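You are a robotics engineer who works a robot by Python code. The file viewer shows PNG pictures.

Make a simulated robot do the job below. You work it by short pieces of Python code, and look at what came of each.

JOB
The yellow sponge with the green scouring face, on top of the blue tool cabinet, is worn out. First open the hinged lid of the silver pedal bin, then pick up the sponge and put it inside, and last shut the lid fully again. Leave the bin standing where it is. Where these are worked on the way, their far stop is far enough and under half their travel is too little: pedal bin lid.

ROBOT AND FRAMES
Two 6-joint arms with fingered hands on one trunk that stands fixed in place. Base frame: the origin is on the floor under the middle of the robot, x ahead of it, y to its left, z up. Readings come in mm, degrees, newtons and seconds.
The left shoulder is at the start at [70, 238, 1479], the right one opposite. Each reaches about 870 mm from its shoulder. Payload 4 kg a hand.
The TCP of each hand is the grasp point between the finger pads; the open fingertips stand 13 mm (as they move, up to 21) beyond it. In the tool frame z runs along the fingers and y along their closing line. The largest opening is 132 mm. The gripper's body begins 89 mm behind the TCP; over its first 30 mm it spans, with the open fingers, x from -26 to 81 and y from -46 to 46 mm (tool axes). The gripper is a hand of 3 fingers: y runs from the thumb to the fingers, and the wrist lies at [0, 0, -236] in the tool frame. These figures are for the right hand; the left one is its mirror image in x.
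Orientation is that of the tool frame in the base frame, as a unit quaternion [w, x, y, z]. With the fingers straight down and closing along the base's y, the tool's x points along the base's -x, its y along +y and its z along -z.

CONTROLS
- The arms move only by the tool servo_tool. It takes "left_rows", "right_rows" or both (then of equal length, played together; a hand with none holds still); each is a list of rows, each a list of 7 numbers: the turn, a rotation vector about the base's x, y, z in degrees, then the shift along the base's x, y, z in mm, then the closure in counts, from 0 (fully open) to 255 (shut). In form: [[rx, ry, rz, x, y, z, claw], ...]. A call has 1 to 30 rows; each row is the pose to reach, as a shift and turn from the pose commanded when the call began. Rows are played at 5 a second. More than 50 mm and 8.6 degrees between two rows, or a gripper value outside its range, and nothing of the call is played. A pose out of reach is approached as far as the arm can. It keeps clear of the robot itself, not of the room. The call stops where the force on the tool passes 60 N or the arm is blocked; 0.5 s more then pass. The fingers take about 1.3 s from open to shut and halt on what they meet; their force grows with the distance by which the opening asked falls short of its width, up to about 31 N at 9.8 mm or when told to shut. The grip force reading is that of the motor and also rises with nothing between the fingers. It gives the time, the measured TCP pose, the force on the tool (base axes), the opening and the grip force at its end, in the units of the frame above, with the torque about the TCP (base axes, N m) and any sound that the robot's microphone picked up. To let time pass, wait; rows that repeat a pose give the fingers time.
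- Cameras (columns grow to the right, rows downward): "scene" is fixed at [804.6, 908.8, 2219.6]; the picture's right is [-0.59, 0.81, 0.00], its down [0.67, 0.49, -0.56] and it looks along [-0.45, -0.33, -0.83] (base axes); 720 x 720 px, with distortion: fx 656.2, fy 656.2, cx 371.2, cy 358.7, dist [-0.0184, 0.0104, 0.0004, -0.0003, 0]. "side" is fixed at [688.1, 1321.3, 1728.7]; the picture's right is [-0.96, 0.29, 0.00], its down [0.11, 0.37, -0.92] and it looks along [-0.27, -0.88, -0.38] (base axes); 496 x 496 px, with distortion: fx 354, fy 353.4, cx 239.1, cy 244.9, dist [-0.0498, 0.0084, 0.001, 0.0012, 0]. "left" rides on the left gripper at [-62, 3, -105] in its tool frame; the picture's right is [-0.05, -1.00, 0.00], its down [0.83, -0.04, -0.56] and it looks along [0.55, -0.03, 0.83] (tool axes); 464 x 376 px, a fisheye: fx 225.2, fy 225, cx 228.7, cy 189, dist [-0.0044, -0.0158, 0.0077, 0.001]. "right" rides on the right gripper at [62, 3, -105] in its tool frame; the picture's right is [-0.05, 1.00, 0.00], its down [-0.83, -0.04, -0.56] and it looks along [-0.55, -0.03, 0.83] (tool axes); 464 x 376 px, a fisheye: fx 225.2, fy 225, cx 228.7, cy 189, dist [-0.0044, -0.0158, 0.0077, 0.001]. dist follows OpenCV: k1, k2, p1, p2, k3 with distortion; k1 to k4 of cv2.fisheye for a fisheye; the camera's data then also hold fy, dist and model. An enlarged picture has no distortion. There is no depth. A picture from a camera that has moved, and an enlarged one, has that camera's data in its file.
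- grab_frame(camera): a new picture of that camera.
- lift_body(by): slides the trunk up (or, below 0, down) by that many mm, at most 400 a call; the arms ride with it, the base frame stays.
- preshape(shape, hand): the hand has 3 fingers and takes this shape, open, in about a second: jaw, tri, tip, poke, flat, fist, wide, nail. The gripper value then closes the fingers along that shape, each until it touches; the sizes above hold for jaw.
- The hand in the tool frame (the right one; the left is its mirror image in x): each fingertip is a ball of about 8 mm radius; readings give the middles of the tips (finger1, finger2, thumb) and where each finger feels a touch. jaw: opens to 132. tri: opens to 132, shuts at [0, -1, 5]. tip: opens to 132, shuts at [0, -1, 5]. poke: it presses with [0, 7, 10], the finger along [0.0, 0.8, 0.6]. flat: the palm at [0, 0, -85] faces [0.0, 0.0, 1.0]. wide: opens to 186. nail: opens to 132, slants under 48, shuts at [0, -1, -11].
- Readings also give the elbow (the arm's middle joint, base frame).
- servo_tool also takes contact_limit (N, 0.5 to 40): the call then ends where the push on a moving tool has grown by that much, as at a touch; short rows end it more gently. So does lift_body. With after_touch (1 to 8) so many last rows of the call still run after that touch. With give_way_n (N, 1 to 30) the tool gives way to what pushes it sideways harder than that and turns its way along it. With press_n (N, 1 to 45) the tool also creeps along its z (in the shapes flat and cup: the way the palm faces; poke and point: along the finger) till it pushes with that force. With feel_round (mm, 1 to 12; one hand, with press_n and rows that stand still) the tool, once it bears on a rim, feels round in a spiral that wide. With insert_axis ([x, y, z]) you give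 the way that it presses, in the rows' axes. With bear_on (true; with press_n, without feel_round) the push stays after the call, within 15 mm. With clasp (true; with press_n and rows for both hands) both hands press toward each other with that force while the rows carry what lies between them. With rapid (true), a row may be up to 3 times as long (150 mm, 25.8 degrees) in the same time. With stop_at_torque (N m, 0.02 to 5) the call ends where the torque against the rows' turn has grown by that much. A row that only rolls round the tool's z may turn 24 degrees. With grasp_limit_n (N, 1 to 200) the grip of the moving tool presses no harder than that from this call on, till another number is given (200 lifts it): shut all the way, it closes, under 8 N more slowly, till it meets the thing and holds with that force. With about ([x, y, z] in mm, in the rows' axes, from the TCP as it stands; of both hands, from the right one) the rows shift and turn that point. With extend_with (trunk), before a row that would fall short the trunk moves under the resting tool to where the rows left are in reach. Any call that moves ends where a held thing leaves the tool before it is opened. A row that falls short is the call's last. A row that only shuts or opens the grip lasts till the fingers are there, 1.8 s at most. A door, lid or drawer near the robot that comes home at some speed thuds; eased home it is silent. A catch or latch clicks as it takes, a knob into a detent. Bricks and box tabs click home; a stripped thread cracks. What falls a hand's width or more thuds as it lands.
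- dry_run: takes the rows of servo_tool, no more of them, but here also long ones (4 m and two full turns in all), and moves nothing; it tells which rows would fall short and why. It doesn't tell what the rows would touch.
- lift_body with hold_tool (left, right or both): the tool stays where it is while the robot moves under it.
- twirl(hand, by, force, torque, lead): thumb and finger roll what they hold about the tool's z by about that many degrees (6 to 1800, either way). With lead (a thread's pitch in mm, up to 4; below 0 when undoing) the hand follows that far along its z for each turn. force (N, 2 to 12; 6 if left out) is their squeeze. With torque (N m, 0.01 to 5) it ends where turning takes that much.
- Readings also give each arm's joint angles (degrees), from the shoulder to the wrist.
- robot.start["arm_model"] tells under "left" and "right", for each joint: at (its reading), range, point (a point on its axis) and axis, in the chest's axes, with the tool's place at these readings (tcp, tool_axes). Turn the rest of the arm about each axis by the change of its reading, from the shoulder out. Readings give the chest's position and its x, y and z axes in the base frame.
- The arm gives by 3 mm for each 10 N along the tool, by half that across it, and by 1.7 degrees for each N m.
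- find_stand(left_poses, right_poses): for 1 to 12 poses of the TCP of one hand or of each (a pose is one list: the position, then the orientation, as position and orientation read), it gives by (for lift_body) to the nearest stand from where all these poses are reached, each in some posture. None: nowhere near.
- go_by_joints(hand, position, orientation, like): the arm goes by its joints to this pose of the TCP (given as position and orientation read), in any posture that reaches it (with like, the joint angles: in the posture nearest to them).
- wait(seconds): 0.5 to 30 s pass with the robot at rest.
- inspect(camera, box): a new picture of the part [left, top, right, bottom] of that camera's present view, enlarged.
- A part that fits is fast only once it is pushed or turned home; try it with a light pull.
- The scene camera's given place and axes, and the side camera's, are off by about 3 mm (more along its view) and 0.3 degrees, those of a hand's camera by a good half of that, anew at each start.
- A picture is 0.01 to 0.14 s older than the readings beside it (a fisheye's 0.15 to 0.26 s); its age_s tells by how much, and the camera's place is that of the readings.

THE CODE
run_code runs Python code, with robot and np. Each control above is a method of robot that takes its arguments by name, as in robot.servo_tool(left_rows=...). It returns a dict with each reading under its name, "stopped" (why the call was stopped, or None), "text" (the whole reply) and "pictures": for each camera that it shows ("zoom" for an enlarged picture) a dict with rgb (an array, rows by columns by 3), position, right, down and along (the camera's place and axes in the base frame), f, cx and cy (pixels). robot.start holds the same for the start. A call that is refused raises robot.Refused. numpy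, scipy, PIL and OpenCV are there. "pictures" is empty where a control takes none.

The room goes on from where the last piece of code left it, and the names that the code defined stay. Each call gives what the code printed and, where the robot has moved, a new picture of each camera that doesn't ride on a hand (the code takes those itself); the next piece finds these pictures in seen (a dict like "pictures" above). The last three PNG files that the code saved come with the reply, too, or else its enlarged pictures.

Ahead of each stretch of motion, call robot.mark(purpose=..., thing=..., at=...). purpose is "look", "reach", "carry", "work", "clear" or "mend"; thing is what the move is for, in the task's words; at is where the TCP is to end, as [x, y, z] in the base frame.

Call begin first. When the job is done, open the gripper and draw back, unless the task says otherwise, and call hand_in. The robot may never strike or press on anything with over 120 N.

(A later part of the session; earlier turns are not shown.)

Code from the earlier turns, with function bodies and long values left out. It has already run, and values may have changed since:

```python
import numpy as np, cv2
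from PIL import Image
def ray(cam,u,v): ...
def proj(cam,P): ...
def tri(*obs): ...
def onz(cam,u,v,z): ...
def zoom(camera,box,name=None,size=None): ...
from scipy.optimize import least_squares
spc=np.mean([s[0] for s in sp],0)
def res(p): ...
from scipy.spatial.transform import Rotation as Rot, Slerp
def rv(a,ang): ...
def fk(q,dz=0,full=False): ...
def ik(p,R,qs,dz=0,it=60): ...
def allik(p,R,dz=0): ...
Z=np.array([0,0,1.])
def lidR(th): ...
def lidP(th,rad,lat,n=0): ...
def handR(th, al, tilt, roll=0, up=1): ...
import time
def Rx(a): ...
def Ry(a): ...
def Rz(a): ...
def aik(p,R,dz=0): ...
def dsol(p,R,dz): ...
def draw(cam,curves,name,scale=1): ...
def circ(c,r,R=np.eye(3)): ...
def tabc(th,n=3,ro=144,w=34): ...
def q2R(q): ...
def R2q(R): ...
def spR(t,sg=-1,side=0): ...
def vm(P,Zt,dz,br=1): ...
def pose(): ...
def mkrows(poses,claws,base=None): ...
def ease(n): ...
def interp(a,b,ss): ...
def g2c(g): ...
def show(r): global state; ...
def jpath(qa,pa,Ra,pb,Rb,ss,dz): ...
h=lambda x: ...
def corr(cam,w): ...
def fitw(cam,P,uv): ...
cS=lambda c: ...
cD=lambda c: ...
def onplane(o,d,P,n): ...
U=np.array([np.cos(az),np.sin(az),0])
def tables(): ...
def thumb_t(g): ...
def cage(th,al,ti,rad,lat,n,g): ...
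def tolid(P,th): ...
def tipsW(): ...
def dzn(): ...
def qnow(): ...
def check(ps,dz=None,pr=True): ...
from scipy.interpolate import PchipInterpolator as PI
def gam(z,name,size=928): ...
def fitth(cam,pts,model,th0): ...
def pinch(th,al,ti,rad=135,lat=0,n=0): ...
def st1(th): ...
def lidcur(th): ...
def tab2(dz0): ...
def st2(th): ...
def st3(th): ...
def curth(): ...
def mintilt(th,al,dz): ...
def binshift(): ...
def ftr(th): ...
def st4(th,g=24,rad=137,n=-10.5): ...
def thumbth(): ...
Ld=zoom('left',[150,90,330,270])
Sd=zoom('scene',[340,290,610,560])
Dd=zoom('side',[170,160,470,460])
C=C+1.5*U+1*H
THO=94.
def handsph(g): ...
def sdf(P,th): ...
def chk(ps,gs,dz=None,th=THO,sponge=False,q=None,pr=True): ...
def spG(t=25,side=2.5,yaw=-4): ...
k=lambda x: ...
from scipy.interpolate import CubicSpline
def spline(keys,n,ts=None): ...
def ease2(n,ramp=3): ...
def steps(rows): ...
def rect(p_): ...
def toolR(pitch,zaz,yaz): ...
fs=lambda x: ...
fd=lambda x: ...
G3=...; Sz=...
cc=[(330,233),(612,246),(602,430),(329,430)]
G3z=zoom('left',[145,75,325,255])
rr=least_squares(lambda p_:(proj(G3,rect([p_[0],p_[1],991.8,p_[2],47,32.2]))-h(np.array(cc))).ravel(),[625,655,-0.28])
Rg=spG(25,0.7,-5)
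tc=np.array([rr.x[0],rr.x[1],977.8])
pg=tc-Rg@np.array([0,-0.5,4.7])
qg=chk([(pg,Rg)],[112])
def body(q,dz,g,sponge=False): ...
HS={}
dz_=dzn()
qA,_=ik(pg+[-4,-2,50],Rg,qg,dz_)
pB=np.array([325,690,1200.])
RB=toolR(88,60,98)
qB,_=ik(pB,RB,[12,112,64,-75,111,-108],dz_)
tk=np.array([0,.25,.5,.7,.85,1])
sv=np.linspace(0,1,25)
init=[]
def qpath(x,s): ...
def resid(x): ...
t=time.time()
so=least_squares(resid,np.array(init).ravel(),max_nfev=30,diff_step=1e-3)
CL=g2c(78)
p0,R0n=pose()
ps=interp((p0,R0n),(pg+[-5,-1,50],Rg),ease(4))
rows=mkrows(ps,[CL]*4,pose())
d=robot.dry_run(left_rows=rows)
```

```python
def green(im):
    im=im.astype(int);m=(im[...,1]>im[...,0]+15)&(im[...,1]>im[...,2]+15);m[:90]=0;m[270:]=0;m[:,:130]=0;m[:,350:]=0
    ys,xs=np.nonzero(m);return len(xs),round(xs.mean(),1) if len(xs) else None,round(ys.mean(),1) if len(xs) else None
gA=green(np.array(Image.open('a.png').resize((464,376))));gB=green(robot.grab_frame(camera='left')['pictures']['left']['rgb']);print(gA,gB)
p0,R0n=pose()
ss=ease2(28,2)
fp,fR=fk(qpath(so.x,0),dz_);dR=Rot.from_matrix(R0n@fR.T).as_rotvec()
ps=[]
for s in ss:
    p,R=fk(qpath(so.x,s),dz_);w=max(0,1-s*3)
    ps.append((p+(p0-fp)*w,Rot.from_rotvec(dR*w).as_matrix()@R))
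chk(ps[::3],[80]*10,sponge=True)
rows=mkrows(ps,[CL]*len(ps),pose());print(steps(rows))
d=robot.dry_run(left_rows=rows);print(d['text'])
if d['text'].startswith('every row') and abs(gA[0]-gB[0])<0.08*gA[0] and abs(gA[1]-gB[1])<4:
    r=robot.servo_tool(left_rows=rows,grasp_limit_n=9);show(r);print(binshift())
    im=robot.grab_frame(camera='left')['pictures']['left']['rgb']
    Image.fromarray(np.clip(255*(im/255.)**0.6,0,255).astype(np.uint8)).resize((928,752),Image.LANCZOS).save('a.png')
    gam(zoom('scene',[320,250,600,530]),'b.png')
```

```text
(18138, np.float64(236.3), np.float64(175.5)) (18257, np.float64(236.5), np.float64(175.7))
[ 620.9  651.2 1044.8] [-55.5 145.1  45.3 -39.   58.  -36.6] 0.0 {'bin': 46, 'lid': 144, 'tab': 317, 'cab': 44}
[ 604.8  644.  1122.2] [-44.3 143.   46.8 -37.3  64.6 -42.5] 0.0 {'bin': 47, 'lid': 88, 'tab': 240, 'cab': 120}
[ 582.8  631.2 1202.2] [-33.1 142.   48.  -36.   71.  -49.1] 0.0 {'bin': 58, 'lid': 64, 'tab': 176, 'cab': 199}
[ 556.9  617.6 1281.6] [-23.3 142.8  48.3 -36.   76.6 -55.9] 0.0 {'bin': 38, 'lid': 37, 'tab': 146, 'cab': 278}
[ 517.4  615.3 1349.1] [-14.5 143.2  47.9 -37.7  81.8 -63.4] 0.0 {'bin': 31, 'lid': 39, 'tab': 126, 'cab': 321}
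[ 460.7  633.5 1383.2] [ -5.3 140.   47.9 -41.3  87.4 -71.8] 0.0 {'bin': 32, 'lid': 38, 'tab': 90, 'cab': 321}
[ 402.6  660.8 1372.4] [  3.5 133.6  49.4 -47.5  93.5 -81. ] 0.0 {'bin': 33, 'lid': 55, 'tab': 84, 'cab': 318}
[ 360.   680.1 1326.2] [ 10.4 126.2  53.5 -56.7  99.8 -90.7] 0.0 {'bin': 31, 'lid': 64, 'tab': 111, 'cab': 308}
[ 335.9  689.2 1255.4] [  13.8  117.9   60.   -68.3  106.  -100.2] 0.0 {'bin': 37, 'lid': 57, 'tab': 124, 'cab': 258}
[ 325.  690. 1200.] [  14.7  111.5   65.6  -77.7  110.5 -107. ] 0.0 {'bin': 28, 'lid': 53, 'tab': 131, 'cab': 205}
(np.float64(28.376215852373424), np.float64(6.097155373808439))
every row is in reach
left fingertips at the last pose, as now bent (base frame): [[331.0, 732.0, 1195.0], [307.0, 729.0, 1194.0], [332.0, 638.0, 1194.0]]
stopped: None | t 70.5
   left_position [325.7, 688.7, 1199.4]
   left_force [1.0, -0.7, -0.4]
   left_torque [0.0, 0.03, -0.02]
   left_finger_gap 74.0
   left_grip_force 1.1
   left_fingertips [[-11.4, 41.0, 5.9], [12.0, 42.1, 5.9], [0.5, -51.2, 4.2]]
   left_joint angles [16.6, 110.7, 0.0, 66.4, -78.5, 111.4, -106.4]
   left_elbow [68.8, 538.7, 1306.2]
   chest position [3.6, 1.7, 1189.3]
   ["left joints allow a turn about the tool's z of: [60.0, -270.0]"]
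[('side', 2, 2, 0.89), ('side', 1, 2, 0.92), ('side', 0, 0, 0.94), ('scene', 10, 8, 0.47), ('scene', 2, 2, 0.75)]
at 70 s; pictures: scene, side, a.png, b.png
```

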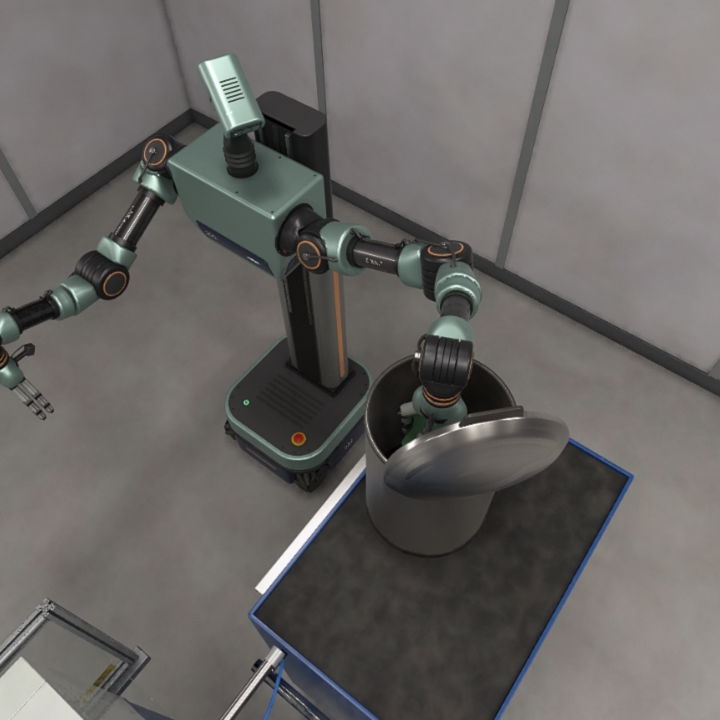

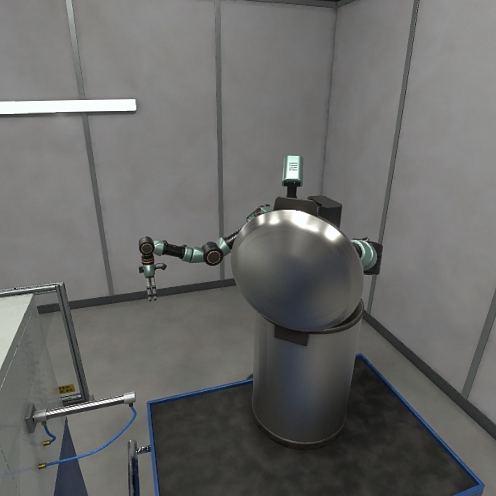

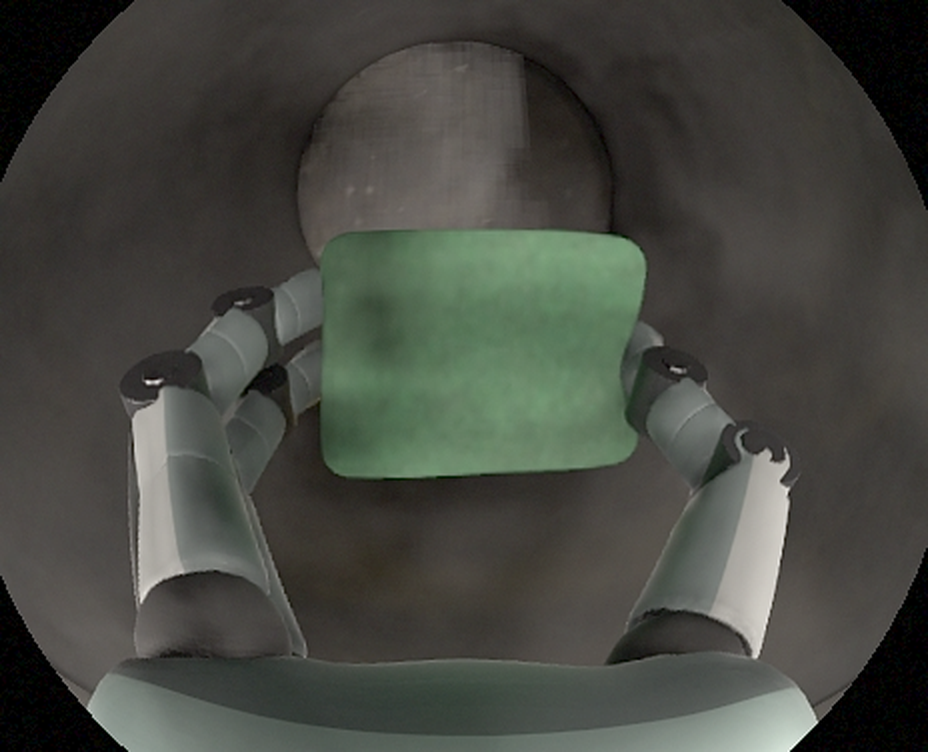

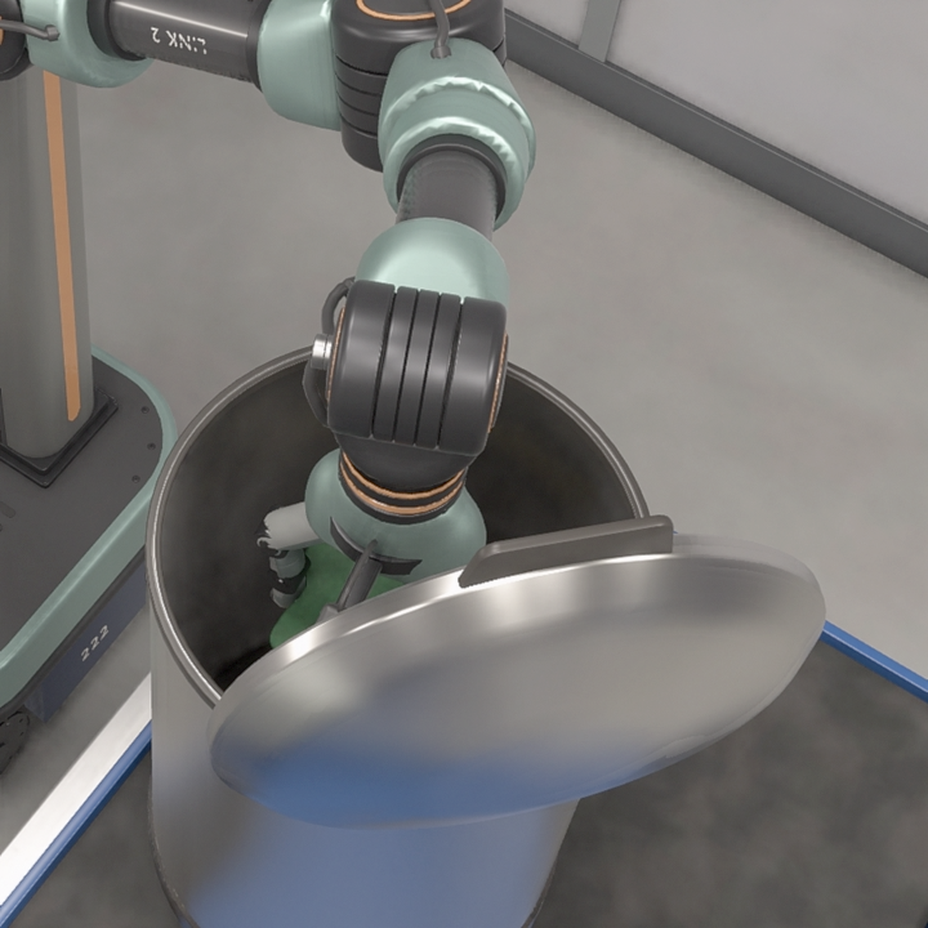

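```python
p0,R0n=pose()
for up in (0,50,100,150,210): chk([(p0+[0,0,up],R0n)],[112],dzn()+up)
robot.mark(purpose='clear',thing='yellow sponge',at=[float(x) for x in p0+[0,0,210]])
r=robot.servo_tool(left_rows=[[0,0,0,0,0,0,g2c(112)]]*2);show(r)
def handpic(name,gm=0.6):
    c=robot.grab_frame(camera='left')['pictures']['left']
    Image.fromarray(np.clip(255*(c['rgb']/255.)**gm,0,255).astype(np.uint8)).resize((928,752),Image.LANCZOS).save(name);return c
c=handpic('a.png');gr=green(c['rgb']);print(gr)
if gr[0]<4000:
    r=robot.lift_body(by=210);show(r);print(binshift())
    Hb=handpic('b.png')
```

```text
[ 325.7  688.7 1199.4] [  15.2  111.1   65.8  -77.6  110.6 -106.7] 0.0 {'bin': 29, 'lid': 53, 'tab': 132, 'cab': 224}
[ 325.7  688.7 1249.4] [  15.2  111.1   65.8  -77.6  110.6 -106.7] 0.0 {'bin': 30, 'lid': 56, 'tab': 108, 'cab': 274}
[ 325.7  688.7 1299.4] [  15.2  111.1   65.8  -77.6  110.6 -106.7] 0.0 {'bin': 32, 'lid': 60, 'tab': 97, 'cab': 324}
[ 325.7  688.7 1349.4] [  15.2  111.1   65.8  -77.6  110.6 -106.7] 0.0 {'bin': 48, 'lid': 63, 'tab': 99, 'cab': 374}
[ 325.7  688.7 1409.4] [  15.2  111.1   65.8  -77.6  110.6 -106.7] 0.0 {'bin': 97, 'lid': 68, 'tab': 76, 'cab': 434}
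stopped: None | t 71.8
   left_position [325.7, 688.5, 1199.9]
   left_force [-0.1, -0.5, 0.6]
   left_torque [0.05, -0.01, -0.01]
   left_finger_gap 109.4
   left_grip_force 0.1
   left_fingertips [[-12.1, 63.9, 4.8], [12.0, 64.4, 4.8], [-0.3, -65.2, 4.1]]
   left_joint angles [16.4, 110.8, 0.0, 66.3, -78.3, 111.4, -106.4]
   left_elbow [68.8, 538.7, 1306.2]
   chest position [3.5, 1.5, 1189.3]
   ["left joints allow a turn about the tool's z of: [60.0, -270.0]", 'heard: thud']
(2965, np.float64(227.4), np.float64(110.4))
stopped: None | t 75.0
   left_position [326.1, 690.9, 1408.6]
   left_force [0.6, 0.6, -0.5]
   left_torque [0.02, 0.01, 0.02]
   left_finger_gap 109.4
   left_grip_force 0.2
   left_fingertips [[-12.1, 63.9, 4.8], [12.0, 64.4, 4.8], [-0.3, -65.2, 4.1]]
   left_joint angles [16.1, 111.1, 0.0, 66.1, -78.0, 111.3, -106.6]
   left_elbow [66.7, 535.2, 1517.9]
   chest position [2.7, 1.6, 1396.9]
   []
[('side', 2, 2, 0.9), ('side', 1, 2, 0.93), ('side', 0, 0, 0.94), ('scene', 9, 8, 0.47), ('scene', 2, 2, 0.75)]
at 75 s; pictures: scene, side, a.png, b.png
```

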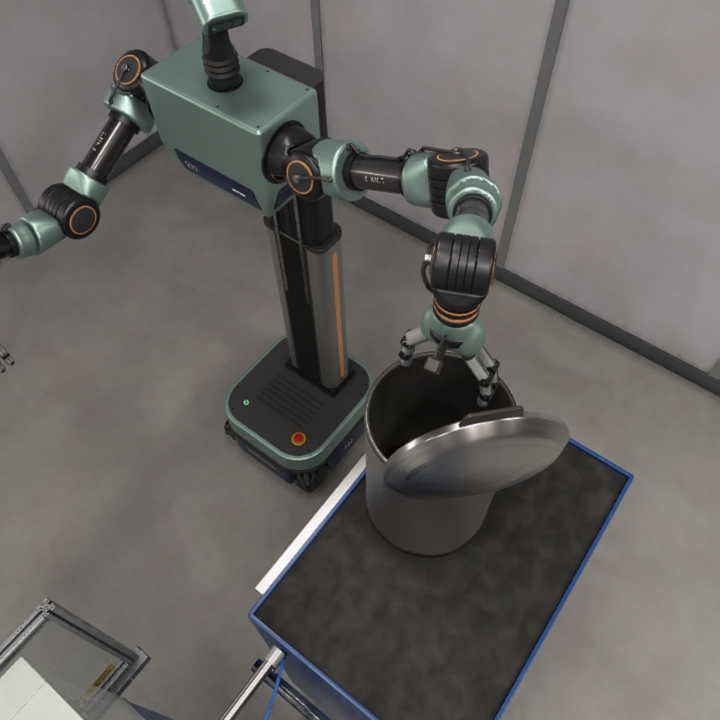

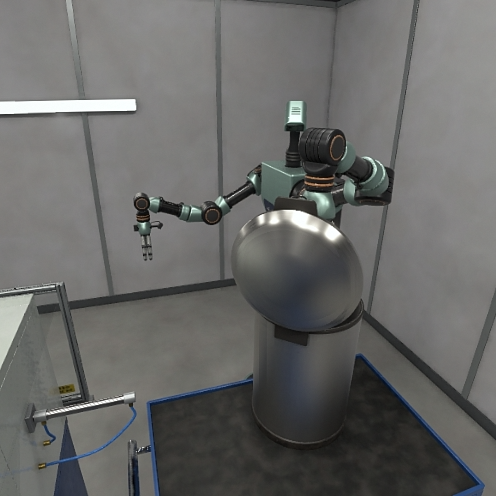

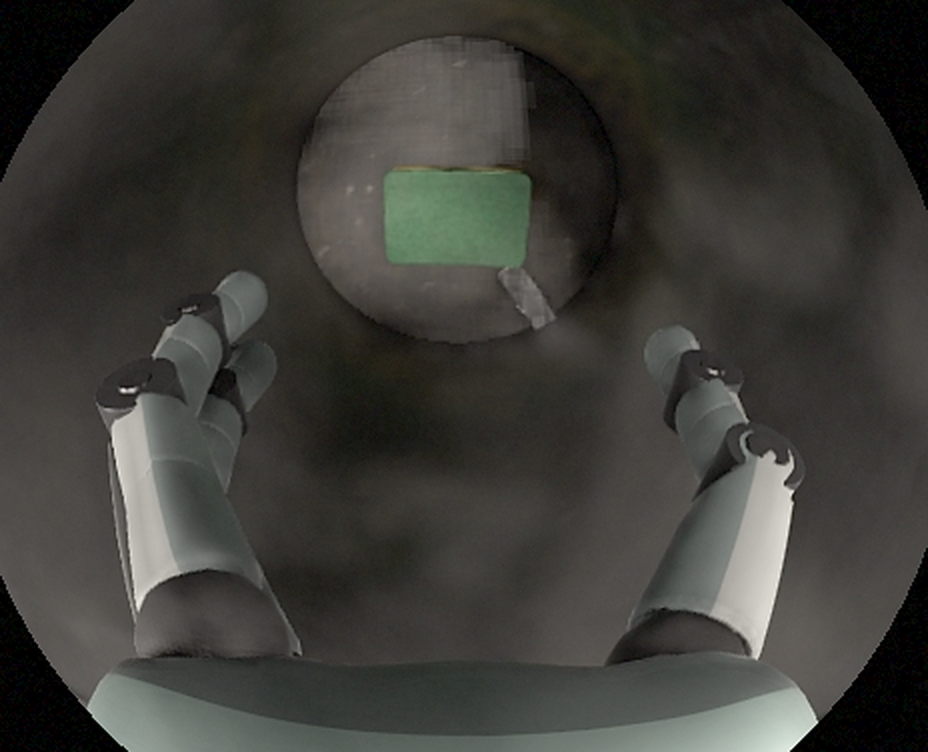

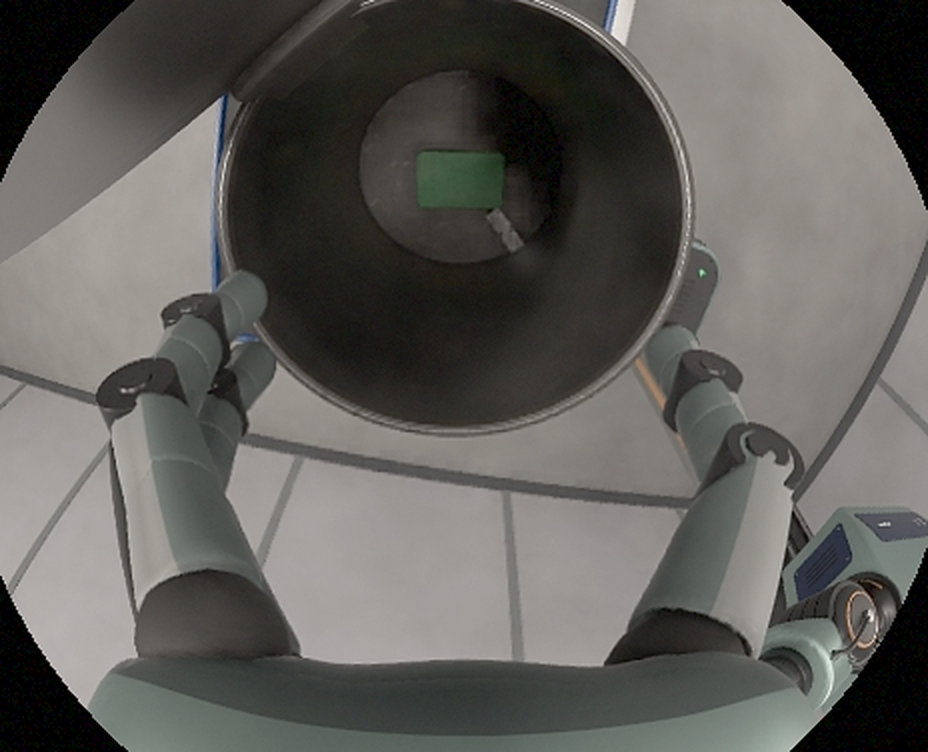

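```python
St=zoom('scene',[440,380,540,450],'a.png');Dt=zoom('side',[265,185,335,235],'b.png')
f8=lambda x:(x+0.5)/1.2-0.5
for a,b,c_ in (((464,160),(398,402),(277,98)),((420,624),(589,379),(381,111))):
    P,e=tri((Ld,h(a[0]),h(a[1])),(cS(Sd),f8(b[0]),f8(b[1])),(cD(Dd),k(c_[0]),k(c_[1])));print(P,e,tolid(P,94))
    P,e=tri((Ld,h(a[0]),h(a[1])),(cD(Dd),k(c_[0]),k(c_[1])));print('  ',P,e,tolid(P,94))
def fing_t(g): return np.array([0,g/2+8,5.2])
def hook(th,al,ti,rad,n,g,ro=0,lat=0):
    R=handR(th,al,ti,ro);return lidP(th,rad,lat,n)-R@fing_t(g),R
dz_=dzn();print(dz_)
for ti in (40,43,46,49):
    for al in (70,85):
        for ro in (0,-6):
            p,R=hook(93.5,al,ti,141,22,50,ro);q,e=ik(p,R,[0,132,50,-75,75,-165],dz_,200);print(ti,al,ro,q,round(e,1))
```

```text
[ 458.7  780.6 1577.1] [0.7, 0.7, 0.8] [149.3 -34.4   2.5]
   [ 459.2  782.1 1576.7] [0.2, 0.2] [149.  -33.8   3.9]
[ 409.2  829.2 1575.6] [0.6, 0.9, 1.3] [147.9  34.8   4. ]
   [ 408.7  828.8 1575.9] [0.9, 0.9] [148.2  34.9   3.4]
-82.39999999999986
40 70 0 [ -11.1  132.9   44.2  -73.5   76.6 -172. ] 15.9
40 70 -6 [ -11.2  133.    44.7  -73.5   76.5 -170. ] 0.0
40 85 0 [ -11.9  131.4   36.1  -60.4   77.6 -172. ] 18.5
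40 85 -6 [ -12.   131.6   36.5  -60.4   77.4 -170.8] 0.0
43 70 0 [  -5.8  130.7   50.8  -78.9   74.3 -172. ] 3.6
43 70 -6 [  -5.9  130.9   51.3  -78.9   74.2 -166.5] 0.0
43 85 0 [  -5.2  129.2   44.6  -67.1   74.2 -172. ] 2.3
43 85 -6 [  -5.4  129.4   45.   -67.    74.  -166.2] 0.0
46 70 0 [  -1.   128.3   56.4  -84.3   72.5 -170. ] 0.0
46 70 -6 [  -1.2  128.5   56.9  -84.3   72.4 -163.5] 0.0
46 85 0 [   0.4  126.8   51.3  -73.5   71.7 -168.7] 0.0
46 85 -6 [   0.1  127.    51.6  -73.4   71.5 -162.2] 0.0
49 70 0 [   3.5  125.7   61.3  -89.8   71.2 -167.5] 0.0
49 70 -6 [   3.3  125.9   61.7  -89.7   71.1 -160.9] 0.0
49 85 0 [   5.4  124.2   57.   -79.8   69.9 -165.2] 0.0
49 85 -6 [   5.1  124.4   57.3  -79.7   69.7 -158.7] 0.0
at 75 s; pictures: a.png, b.png
```

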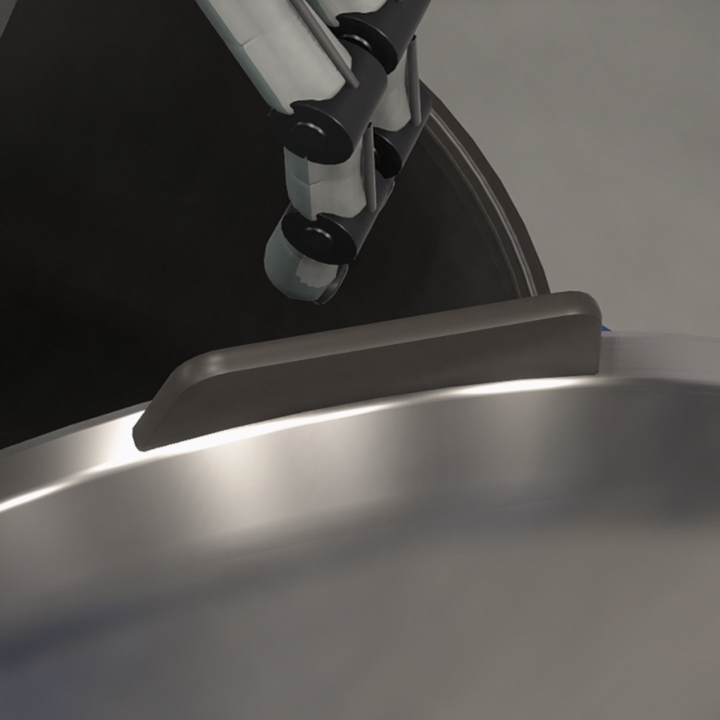

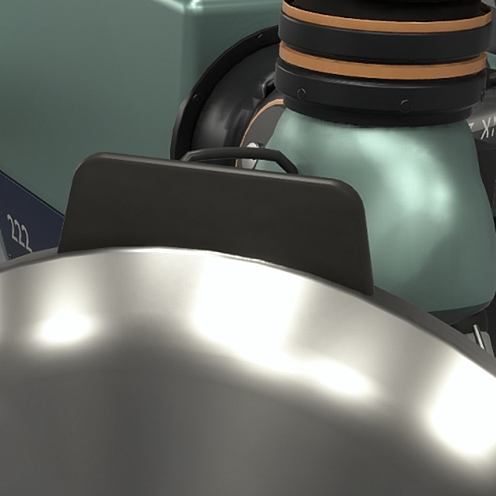

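```python
HG=C+127.5*U-5.5*Z
Pe=np.array([434,805.3,1576.3])
for th in (92,92.5,93,93.5,94): print(th,tolid(Pe,th))
def okq(q,e): return e<0.5 and 107<=q[1]<=144.8 and q[5]>=-168.5 and q[2]>=36 and q[4]<=110
def dzrange(p,R,d0,d1,q=(45,110,90,-110,100,-150)):
    good=[]
    for dz in np.arange(d0,d1,-6.):
        q_,e=ik(p,R,q,dz,40)
        if okq(q_,e): good.append(dz);q=q_
        elif good: break
        if e>0.5: q=(45,110,90,-110,100,-150)
    return (round(good[0]),round(good[-1])) if good else None
for th in (70,73,76):
    print(th,[(ti,al,dzrange(*hook(th,al,ti,136,11,26,-3),-70,-300)) for ti in (26,30,34,38) for al in (82,)])
for th in (44,47,50):
    print(th,[(ti,al,dzrange(*hook(th,al,ti,135,10.5,26,-4),-200,-440,(65,112,96,-97,94,-150))) for ti in (18,22,26) for al in (104,112)])
```

```text
92 [143.9   0.4   8. ]
92.5 [144.    0.4   5.7]
93 [144.1   0.4   3.3]
93.5 [144.2   0.4   0.9]
94 [144.2   0.4  -1.4]
70 [(26, 82, (-76, -238)), (30, 82, (-100, -256)), (34, 82, (-118, -274)), (38, 82, (-136, -298))]
73 [(26, 82, (-70, -202)), (30, 82, (-76, -226)), (34, 82, (-94, -244)), (38, 82, (-112, -268))]
76 [(26, 82, (-70, -172)), (30, 82, (-70, -196)), (34, 82, (-70, -214)), (38, 82, (-88, -238))]
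44 [(18, 104, (-254, -398)), (18, 112, (-266, -404)), (22, 104, (-272, -410)), (22, 112, (-284, -428)), (26, 104, (-290, -428)), (26, 112, (-296, -434))]
47 [(18, 104, (-236, -380)), (18, 112, (-248, -380)), (22, 104, (-254, -392)), (22, 112, (-260, -404)), (26, 104, (-266, -410)), (26, 112, (-278, -428))]
50 [(18, 104, (-218, -362)), (18, 112, (-224, -356)), (22, 104, (-230, -380)), (22, 112, (-242, -380)), (26, 104, (-248, -392)), (26, 112, (-254, -404))]
at 75 s; pictures: none, as the robot has not moved
```

```python
def span(p,R,d0,d1,q):
    qa_,ea=ik(p,R,q,d0,100);qb_,eb=ik(p,R,[20,138,60,-65,82,-162],d1,100)
    return qa_,qb_,max(ea,eb)
for th in (69,71,73):
  for al in (60,70,80):
    for ti in (26,29,32,35):
        a,b,e=span(*hook(th,al,ti,135,11,22,-4),-82.4,-248,(45,110,90,-110,100,-150))
        if e<0.5 and a[1]>106 and b[1]<145 and b[2]>38 and b[5]>-168.5: print('A',th,al,ti,a,b)
for th in (44,46,48):
  for al in (100,106,112):
    for ti in (17,20,23):
        a,b,e=span(*hook(th,al,ti,134,10.5,22,-5),-248,-396,(65,112,96,-97,94,-150))
        if e<0.5 and a[1]>106 and b[1]<145.2 and b[2]>38 and b[5]>-168.5: print('B',th,al,ti,a,b)
for ti in (-26,-29,-32):
    for al in (76,84):
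        p,R=hook(0,al,ti,116,17,22);print('end',ti,al,ik(p,R,[60,125,110,-97,102,-137],-396),tolid(p+R@thumb_t(22),0))
```

```text
A 69 60 29 [  30.6  111.6   97.6 -123.8  101.1 -145.1] [   7.   144.8   61.4  -88.3   83.7 -160.7]
A 69 70 29 [  38.6  106.8   95.9 -121.5  101.2 -147. ] [   8.6  143.8   57.3  -80.4   82.4 -162.2]
A 69 80 26 [  40.4  108.3   90.5 -111.6   98.3 -146.9] [   5.7  143.8   46.6  -69.    84.4 -167.2]
A 71 60 32 [  30.3  111.3   96.5 -124.4   99.1 -146.8] [   6.3  144.5   60.   -88.1   81.9 -162.4]
A 71 70 29 [  31.7  113.3   91.5 -114.    95.7 -146. ] [   3.5  145.    49.7  -76.6   83.2 -166.8]
A 71 70 32 [  37.8  107.    94.7 -121.7   98.9 -148. ] [   7.6  143.6   55.8  -80.1   80.7 -163.7]
A 73 60 35 [  30.1  111.    95.4 -125.1   97.  -148.4] [   5.5  144.1   58.6  -87.8   79.9 -164.1]
A 73 70 32 [  30.9  113.4   90.3 -114.2   93.5 -147.1] [   2.3  144.7   47.9  -76.    81.5 -168.4]
A 73 70 35 [  37.   107.2   93.5 -121.8   96.5 -149.1] [   6.5  143.3   54.2  -79.7   78.9 -165.2]
B 46 106 20 [  69.4  106.3   95.6 -100.6   97.4 -146.6] [  28.2  144.3   55.2  -55.4   77.2 -164.4]
B 48 106 23 [  67.3  107.7   94.7 -100.1   94.3 -146.1] [  26.8  144.4   53.6  -55.    75.9 -164.5]
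end -26 76 (array([  60.2,  120.4,  117. , -105.9,  108.3, -127.7]), np.float64(3.21111624775985e-05)) [133.9  -4.2 -17.4]
end -26 84 (array([  68.5,  112.5,  116. , -107.2,  111.5, -137.3]), np.float64(0.00619633449044609)) [134.3  -1.7 -17.4]
end -29 76 (array([  57.3,  124.5,  114.1, -100.8,  106. , -127.3]), np.float64(0.03323829339848087)) [135.6  -4.7 -16.4]
end -29 84 (array([  64.3,  118.2,  113.2, -101.1,  107.8, -136.1]), np.float64(0.00038522932535259996)) [136.   -1.9 -16.4]
end -32 76 (array([  54.6,  127.8,  111.2,  -96.4,  104.4, -127.5]), np.float64(0.02048525539375817)) [137.3  -5.1 -15.3]
end -32 84 (array([  60.8,  122.5,  110.3,  -96.2,  105.4, -135.9]), np.float64(0.004127196867719689)) [137.8  -2.1 -15.3]
at 75 s; pictures: none, as the robot has not moved
```

```python
THO=93.3
THc=[0,5,10,20,30,38,46.5,55,63,71,78,85,93.3]
c_ti=PI(THc,[-31,-23,-15,-3,5,12,20,21,24.5,30.5,32,36,43])
c_al=PI(THc,[82,84,86,91,97,102,106,95,82,70,73,77,80])
c_ro=PI(THc,[0,0,0,-1,-2,-4,-5,-5,-4,-4,-5,-6,-6])
c_rad=PI(THc,[116,120.5,125,131.5,133.5,134,134,134.5,135,135,135.5,136,137])
c_n=PI(THc,[17,15,13,10.5,10.3,10.3,10.8,11,11.5,12.3,13,14,15.5])
c_g=PI(THc,[22,22,22,22,22,22,22,22,22,22,26,36,48])
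def cl(th,dn=0,drad=0): return hook(th,float(c_al(th)),float(c_ti(th)),float(c_rad(th))+drad,float(c_n(th))+dn,float(c_g(th)),float(c_ro(th)))
p0,R0n=pose()
eng=cl(THO,8.5)
keys=[(p0,R0n),(np.array([333,690,1492.]),toolR(70,55,78)),cl(THO,-62,33),cl(THO,-8,34),cl(THO,8,18),eng]
ts=np.array([0,0.3,0.6,0.79,0.9,1.0])
ps=spline(keys,20,ts);gs=112+(48-112)*np.clip(np.arange(1,21)/10,0,1)
qe=chk(ps,[float(g) for g in gs],th=THO)
for p,R in ps[-9:]: print(tolid(p+R@fing_t(48),THO),tolid(p+R@thumb_t(48),THO))
rows=mkrows(ps,[g2c(g) for g in gs],pose());print(steps(rows))
d=robot.dry_run(left_rows=rows);print(d['text'])
print('closing')
for a,b,dz in ((93.3,71,-82.4),(71,46.5,-246),(46.5,0,-394)):
    q={-82.4:qe,-246:[5,144,52,-78,82,-165],-394:[28,144,55,-55,77,-164]}[dz]
    for th in np.linspace(a,b,7):
        p,R=cl(th);q,e=ik(p,R,q,dz,200);tw=p+R@thumb_t(float(c_g(th)))
        print(round(th,1),q,round(e,1),'thumb',tolid(tw,th),'world r,z',round(np.hypot(*(tw-C)[:2]),1),round(tw[2]))
```

```text
[ 325.9  690.  1412.5] [  15.   111.9   65.5  -77.2  110.1 -107.9] 0.0 {'bin': 101, 'lid': 71, 'tab': 79, 'cab': 436}
[ 325.6  688.2 1420.5] [  17.5  111.7   67.3  -78.7  110.3 -108.3] 0.0 {'bin': 108, 'lid': 78, 'tab': 84, 'cab': 443}
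[ 325.3  686.  1432.7] [  20.7  111.7   69.7  -80.5  110.3 -109.2] 0.0 {'bin': 118, 'lid': 88, 'tab': 93, 'cab': 453}
[ 325.7  684.4 1447.7] [  23.2  112.4   71.9  -81.8  109.7 -111.2] 0.0 {'bin': 130, 'lid': 92, 'tab': 104, 'cab': 466}
[ 327.3  684.7 1463.9] [  24.3  114.    73.3  -82.4  108.1 -114.4] 0.0 {'bin': 145, 'lid': 93, 'tab': 112, 'cab': 468}
[ 330.6  687.4 1481.9] [  24.1  116.4   73.9  -82.4  105.6 -119. ] 0.0 {'bin': 162, 'lid': 91, 'tab': 105, 'cab': 472}
[ 335.8  693.3 1502.1] [  22.8  119.4   73.7  -82.2  102.1 -125.2] 0.0 {'bin': 182, 'lid': 87, 'tab': 95, 'cab': 474}
[ 343.2  702.2 1523.8] [  20.8  122.5   72.6  -82.1   98.  -132.8] 0.0 {'bin': 206, 'lid': 79, 'tab': 85, 'cab': 475}
[ 352.4  713.5 1545.2] [  18.6  125.3   70.6  -82.    93.6 -140.9] 0.0 {'bin': 230, 'lid': 70, 'tab': 74, 'cab': 475}
[ 362.9  726.4 1564.6] [  15.9  127.5   67.8  -81.6   89.1 -148.8] 0.0 {'bin': 244, 'lid': 61, 'tab': 62, 'cab': 475}
[ 374.4  740.1 1580.2] [  12.6  129.4   64.   -80.3   84.9 -155.9] 0.0 {'bin': 251, 'lid': 54, 'tab': 48, 'cab': 475}
[ 386.5  754.  1590.2] [   8.2  131.    58.8  -77.7   81.4 -161.6] 0.0 {'bin': 256, 'lid': 50, 'tab': 37, 'cab': 475}
[ 398.8  767.3 1593.7] [   2.5  132.4   52.2  -73.7   79.  -165.7] 0.0 {'bin': 256, 'lid': 46, 'tab': 27, 'cab': 475}
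[ 410.2  779.3 1592. ] [  -3.8  133.5   45.   -69.    77.6 -169. ] 0.0 {'bin': 253, 'lid': 39, 'tab': 20, 'cab': 475}
[ 419.9  789.3 1586.5] [  -9.5  134.1   38.6  -64.7   77.  -171.5] 0.0 {'bin': 247, 'lid': 25, 'tab': 16, 'cab': 475}
[ 426.9  796.8 1578.5] [ -12.8  133.9   35.4  -62.6   76.1 -172. ] 2.8 {'bin': 238, 'lid': 14, 'tab': 14, 'cab': 475}
[ 430.7  800.8 1568.9] [ -12.8  133.1   36.6  -63.2   74.8 -172. ] 0.8 {'bin': 229, 'lid': 8, 'tab': 13, 'cab': 475}
[ 431.2  801.4 1560.2] [ -10.9  131.9   39.9  -65.6   73.9 -170.4] 0.0 {'bin': 220, 'lid': 7, 'tab': 10, 'cab': 475}
[ 430.6  800.8 1554.2] [  -9.2  131.1   42.5  -67.5   73.5 -168.8] 0.0 {'bin': 214, 'lid': 7, 'tab': 5, 'cab': 475}
[ 430.2  800.4 1551.2] [  -8.4  130.6   43.8  -68.5   73.3 -168. ] 0.0 {'bin': 211, 'lid': 7, 'tab': 3, 'cab': 475}
[172.3  -0.2 -42. ] [128.5   1.4 -90. ]
[177.1  -0.5 -24.3] [133.    2.1 -72. ]
[176.2  -0.3  -7.6] [132.3   1.7 -55.5]
[171.3  -0.    6.8] [127.8   1.  -41.4]
[163.9   0.1  17.5] [120.4   0.9 -30.8]
[154.7  -0.   23.6] [111.2   1.  -24.6]
[146.   -0.   24.8] [102.5   1.  -23.4]
[140.   -0.   24.4] [ 96.5   1.  -23.9]
[137.  -0.  24.] [ 93.4   1.  -24.2]
(np.float64(25.901693597749556), np.float64(8.442338392385821))
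every row is in reach
left fingertips at the last pose, as now bent (base frame): [[474.0, 829.0, 1588.0], [456.0, 844.0, 1591.0], [396.0, 765.0, 1507.0]]
closing
93.3 [  -4.8  129.8   47.8  -71.6   74.1 -165.9] 0.0 thumb [ 93.4   1.  -32.7] world r,z 113.0 1528
89.6 [   0.9  128.9   54.8  -77.5   76.  -161.7] 0.0 thumb [ 99.3   1.2 -31.8] world r,z 99.5 1532
85.9 [   6.6  127.5   61.9  -83.8   78.2 -157.4] 0.0 thumb [104.6   1.4 -30. ] world r,z 86.3 1535
82.2 [  12.1  125.7   69.1  -90.4   80.9 -153.5] 0.0 thumb [109.5   2.  -27.2] world r,z 73.6 1537
78.4 [  17.9  123.1   76.6  -97.6   84.3 -150.2] 0.0 thumb [113.6   2.8 -24.3] world r,z 60.8 1538
74.7 [  25.2  118.3   85.  -106.9   89.3 -147.4] 0.0 thumb [115.6   3.6 -22.5] world r,z 47.1 1535
71.0 [  34.   110.9   92.8 -117.2   96.6 -146.7] 0.0 thumb [116.7   4.  -21.9] world r,z 32.7 1531
71.0 [   5.6  144.1   53.   -78.5   81.7 -165. ] 0.0 thumb [116.7   4.  -21.9] world r,z 32.7 1531
66.9 [  12.8  142.4   60.7  -79.5   82.1 -159.7] 0.0 thumb [118.1   2.  -23.3] world r,z 15.0 1524
62.8 [  20.3  139.7   66.1  -78.    82.4 -156.3] 0.0 thumb [120.   -0.5 -24.5] world r,z 2.5 1517
58.8 [  29.2  135.7   73.   -79.    82.5 -152.2] 0.0 thumb [121.3  -2.7 -25.3] world r,z 18.7 1508
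54.7 [  39.5  129.8   80.4  -82.2   83.3 -148.7] 0.0 thumb [122.3  -4.4 -25.8] world r,z 33.8 1498
50.6 [  52.5  120.6   87.7  -88.3   86.7 -146.7] 0.0 thumb [122.8  -5.7 -26. ] world r,z 47.6 1486
46.5 [  68.1  107.4   94.9  -99.5   96.4 -146.5] 0.0 thumb [123.4  -6.4 -26.2] world r,z 60.5 1473
46.5 [  27.3  144.4   54.   -54.8   77.6 -164.9] 0.0 thumb [123.4  -6.4 -26.2] world r,z 60.5 1473
38.8 [  37.2  142.6   69.   -63.9   78.2 -159.6] 0.0 thumb [127.5  -4.1 -28. ] world r,z 85.5 1448
31.0 [  45.4  140.2   82.5  -73.6   80.5 -154.4] 0.0 thumb [131.2  -1.6 -28.6] world r,z 106.2 1419
23.2 [  53.1  136.    95.5  -83.9   84.8 -147.4] 0.0 thumb [133.9  -0.6 -28.6] world r,z 121.8 1387
15.5 [  58.6  130.8  105.2  -92.1   91.8 -141.9] 0.0 thumb [135.9  -0.3 -27.2] world r,z 132.1 1355
7.8 [  60.8  126.   110.2  -96.6   99.5 -137.8] 0.0 thumb [136.7  -1.  -22.7] world r,z 136.6 1324
0.0 [  60.9  121.8  112.   -98.4  106.4 -133.7] 0.0 thumb [137.1  -2.8 -15.7] world r,z 137.1 1295
at 75 s; pictures: scene, side
```

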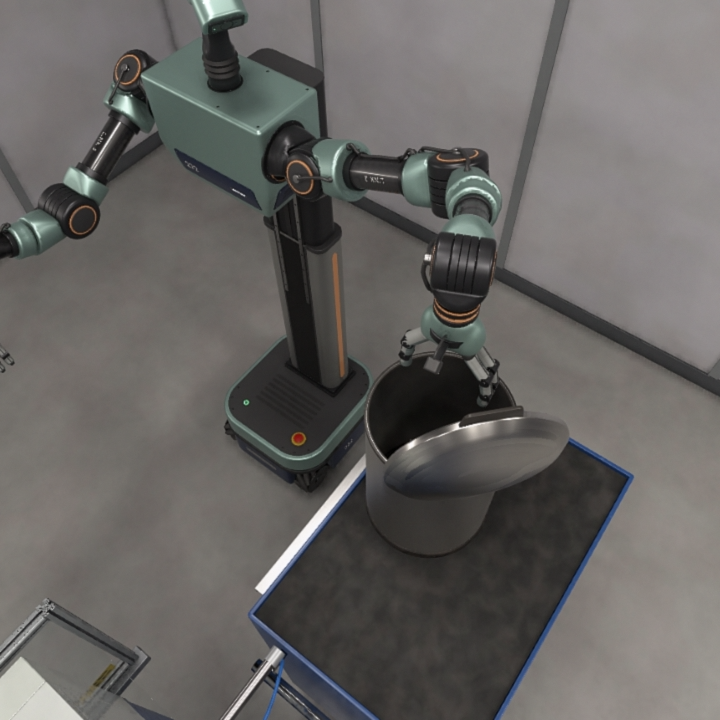

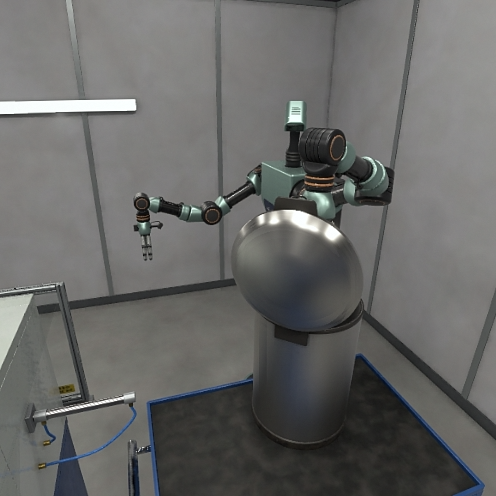

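```python
keys=[(p0,R0n),(np.array([333,690,1492.]),toolR(70,55,78)),hook(THO,80,44,170,-47,48,-10),hook(THO,80,45.5,171,7,48,-9),hook(THO,80,44.5,155,23.5,48,-8),eng]
ps=spline(keys,21,ts);gs=112+(48-112)*np.clip(np.arange(1,22)/10,0,1)
qe=chk(ps[10:],[48.]*11,th=THO,q=np.array([15,128,66,-81,87,-150.]))
rows=mkrows(ps,[g2c(g) for g in gs],pose());print(steps(rows))
d=robot.dry_run(left_rows=rows);print(d['text'])
if d['text'].startswith('every row'):
    robot.mark(purpose='reach',thing='pedal bin lid',at=[float(x) for x in eng[0]])
    r=robot.servo_tool(left_rows=rows);show(r);print(r.get('left_touch'),[tolid(t,THO) for t in tipsW()]);print(binshift())
    c=robot.grab_frame(camera='left')['pictures']['left'];draw(c,lidcur(THO),'a.png',2)
    gam(zoom('side',[240,140,360,260]),'b.png')
```

```text
[ 369.5  731.5 1572.2] [  15.   128.2   67.1  -81.6   86.8 -148.3] 0.0 {'bin': 247, 'lid': 57, 'tab': 55, 'cab': 475}
[ 380.9  744.5 1584.6] [  12.   129.6   63.6  -80.6   82.8 -153.5] 0.0 {'bin': 252, 'lid': 52, 'tab': 43, 'cab': 475}
[ 392.6  757.5 1591.3] [   8.2  130.6   59.3  -78.6   79.5 -157.5] 0.0 {'bin': 255, 'lid': 49, 'tab': 34, 'cab': 475}
[ 403.9  769.9 1592.6] [   3.8  131.5   54.4  -75.6   76.9 -160.4] 0.0 {'bin': 253, 'lid': 45, 'tab': 25, 'cab': 475}
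[ 414.3  781.1 1589.7] [  -1.   132.1   49.3  -72.3   75.2 -162.8] 0.0 {'bin': 249, 'lid': 33, 'tab': 19, 'cab': 475}
[ 422.8  790.4 1583.8] [  -5.3  132.5   44.8  -69.2   74.1 -165. ] 0.0 {'bin': 243, 'lid': 20, 'tab': 16, 'cab': 475}
[ 428.9  797.1 1576. ] [  -8.3  132.4   41.8  -67.1   73.3 -166.7] 0.0 {'bin': 235, 'lid': 11, 'tab': 14, 'cab': 475}
[ 431.9  800.7 1567.2] [  -9.7  132.    41.1  -66.5   73.  -167.8] 0.0 {'bin': 227, 'lid': 6, 'tab': 12, 'cab': 475}
[ 431.7  801.2 1559.3] [  -9.3  131.4   42.1  -67.2   73.  -168.1] 0.0 {'bin': 219, 'lid': 6, 'tab': 9, 'cab': 475}
[ 430.8  800.7 1553.9] [  -8.7  130.9   43.2  -68.1   73.2 -168.1] 0.0 {'bin': 214, 'lid': 7, 'tab': 5, 'cab': 475}
[ 430.2  800.4 1551.2] [  -8.4  130.6   43.8  -68.5   73.3 -168. ] 0.0 {'bin': 211, 'lid': 7, 'tab': 3, 'cab': 475}
(np.float64(24.414506352174406), np.float64(7.345041840321506))
every row is in reach
left fingertips at the last pose, as now bent (base frame): [[474.0, 829.0, 1588.0], [456.0, 844.0, 1591.0], [396.0, 765.0, 1507.0]]
stopped: None | t 80.1
   left_position [429.9, 798.5, 1552.0]
   left_force [-0.2, -0.3, 0.1]
   left_torque [0.01, -0.01, 0.0]
   left_finger_gap 48.6
   left_grip_force 0.1
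   left_fingertips [[-11.9, 32.4, 4.8], [11.3, 31.8, 4.9], [0.5, -33.1, 4.0]]
   left_joint angles [-5.7, 130.1, 0.0, 46.7, -70.9, 73.5, -166.2]
   left_elbow [115.5, 482.4, 1599.3]
   chest position [2.6, 1.2, 1397.0]
   ["left joints allow a turn about the tool's z of: [0.0, -330.0]"]
None [array([137.2, -12.8,  23.2]), array([139. ,  10.3,  21. ]), array([ 93.8,   0.1, -25.7])]
[('side', 2, 2, 0.89), ('side', 1, 2, 0.93), ('side', 0, 0, 0.94), ('scene', 10, 8, 0.47), ('scene', 2, 2, 0.75)]
at 80 s; pictures: scene, side, a.png, b.png
```

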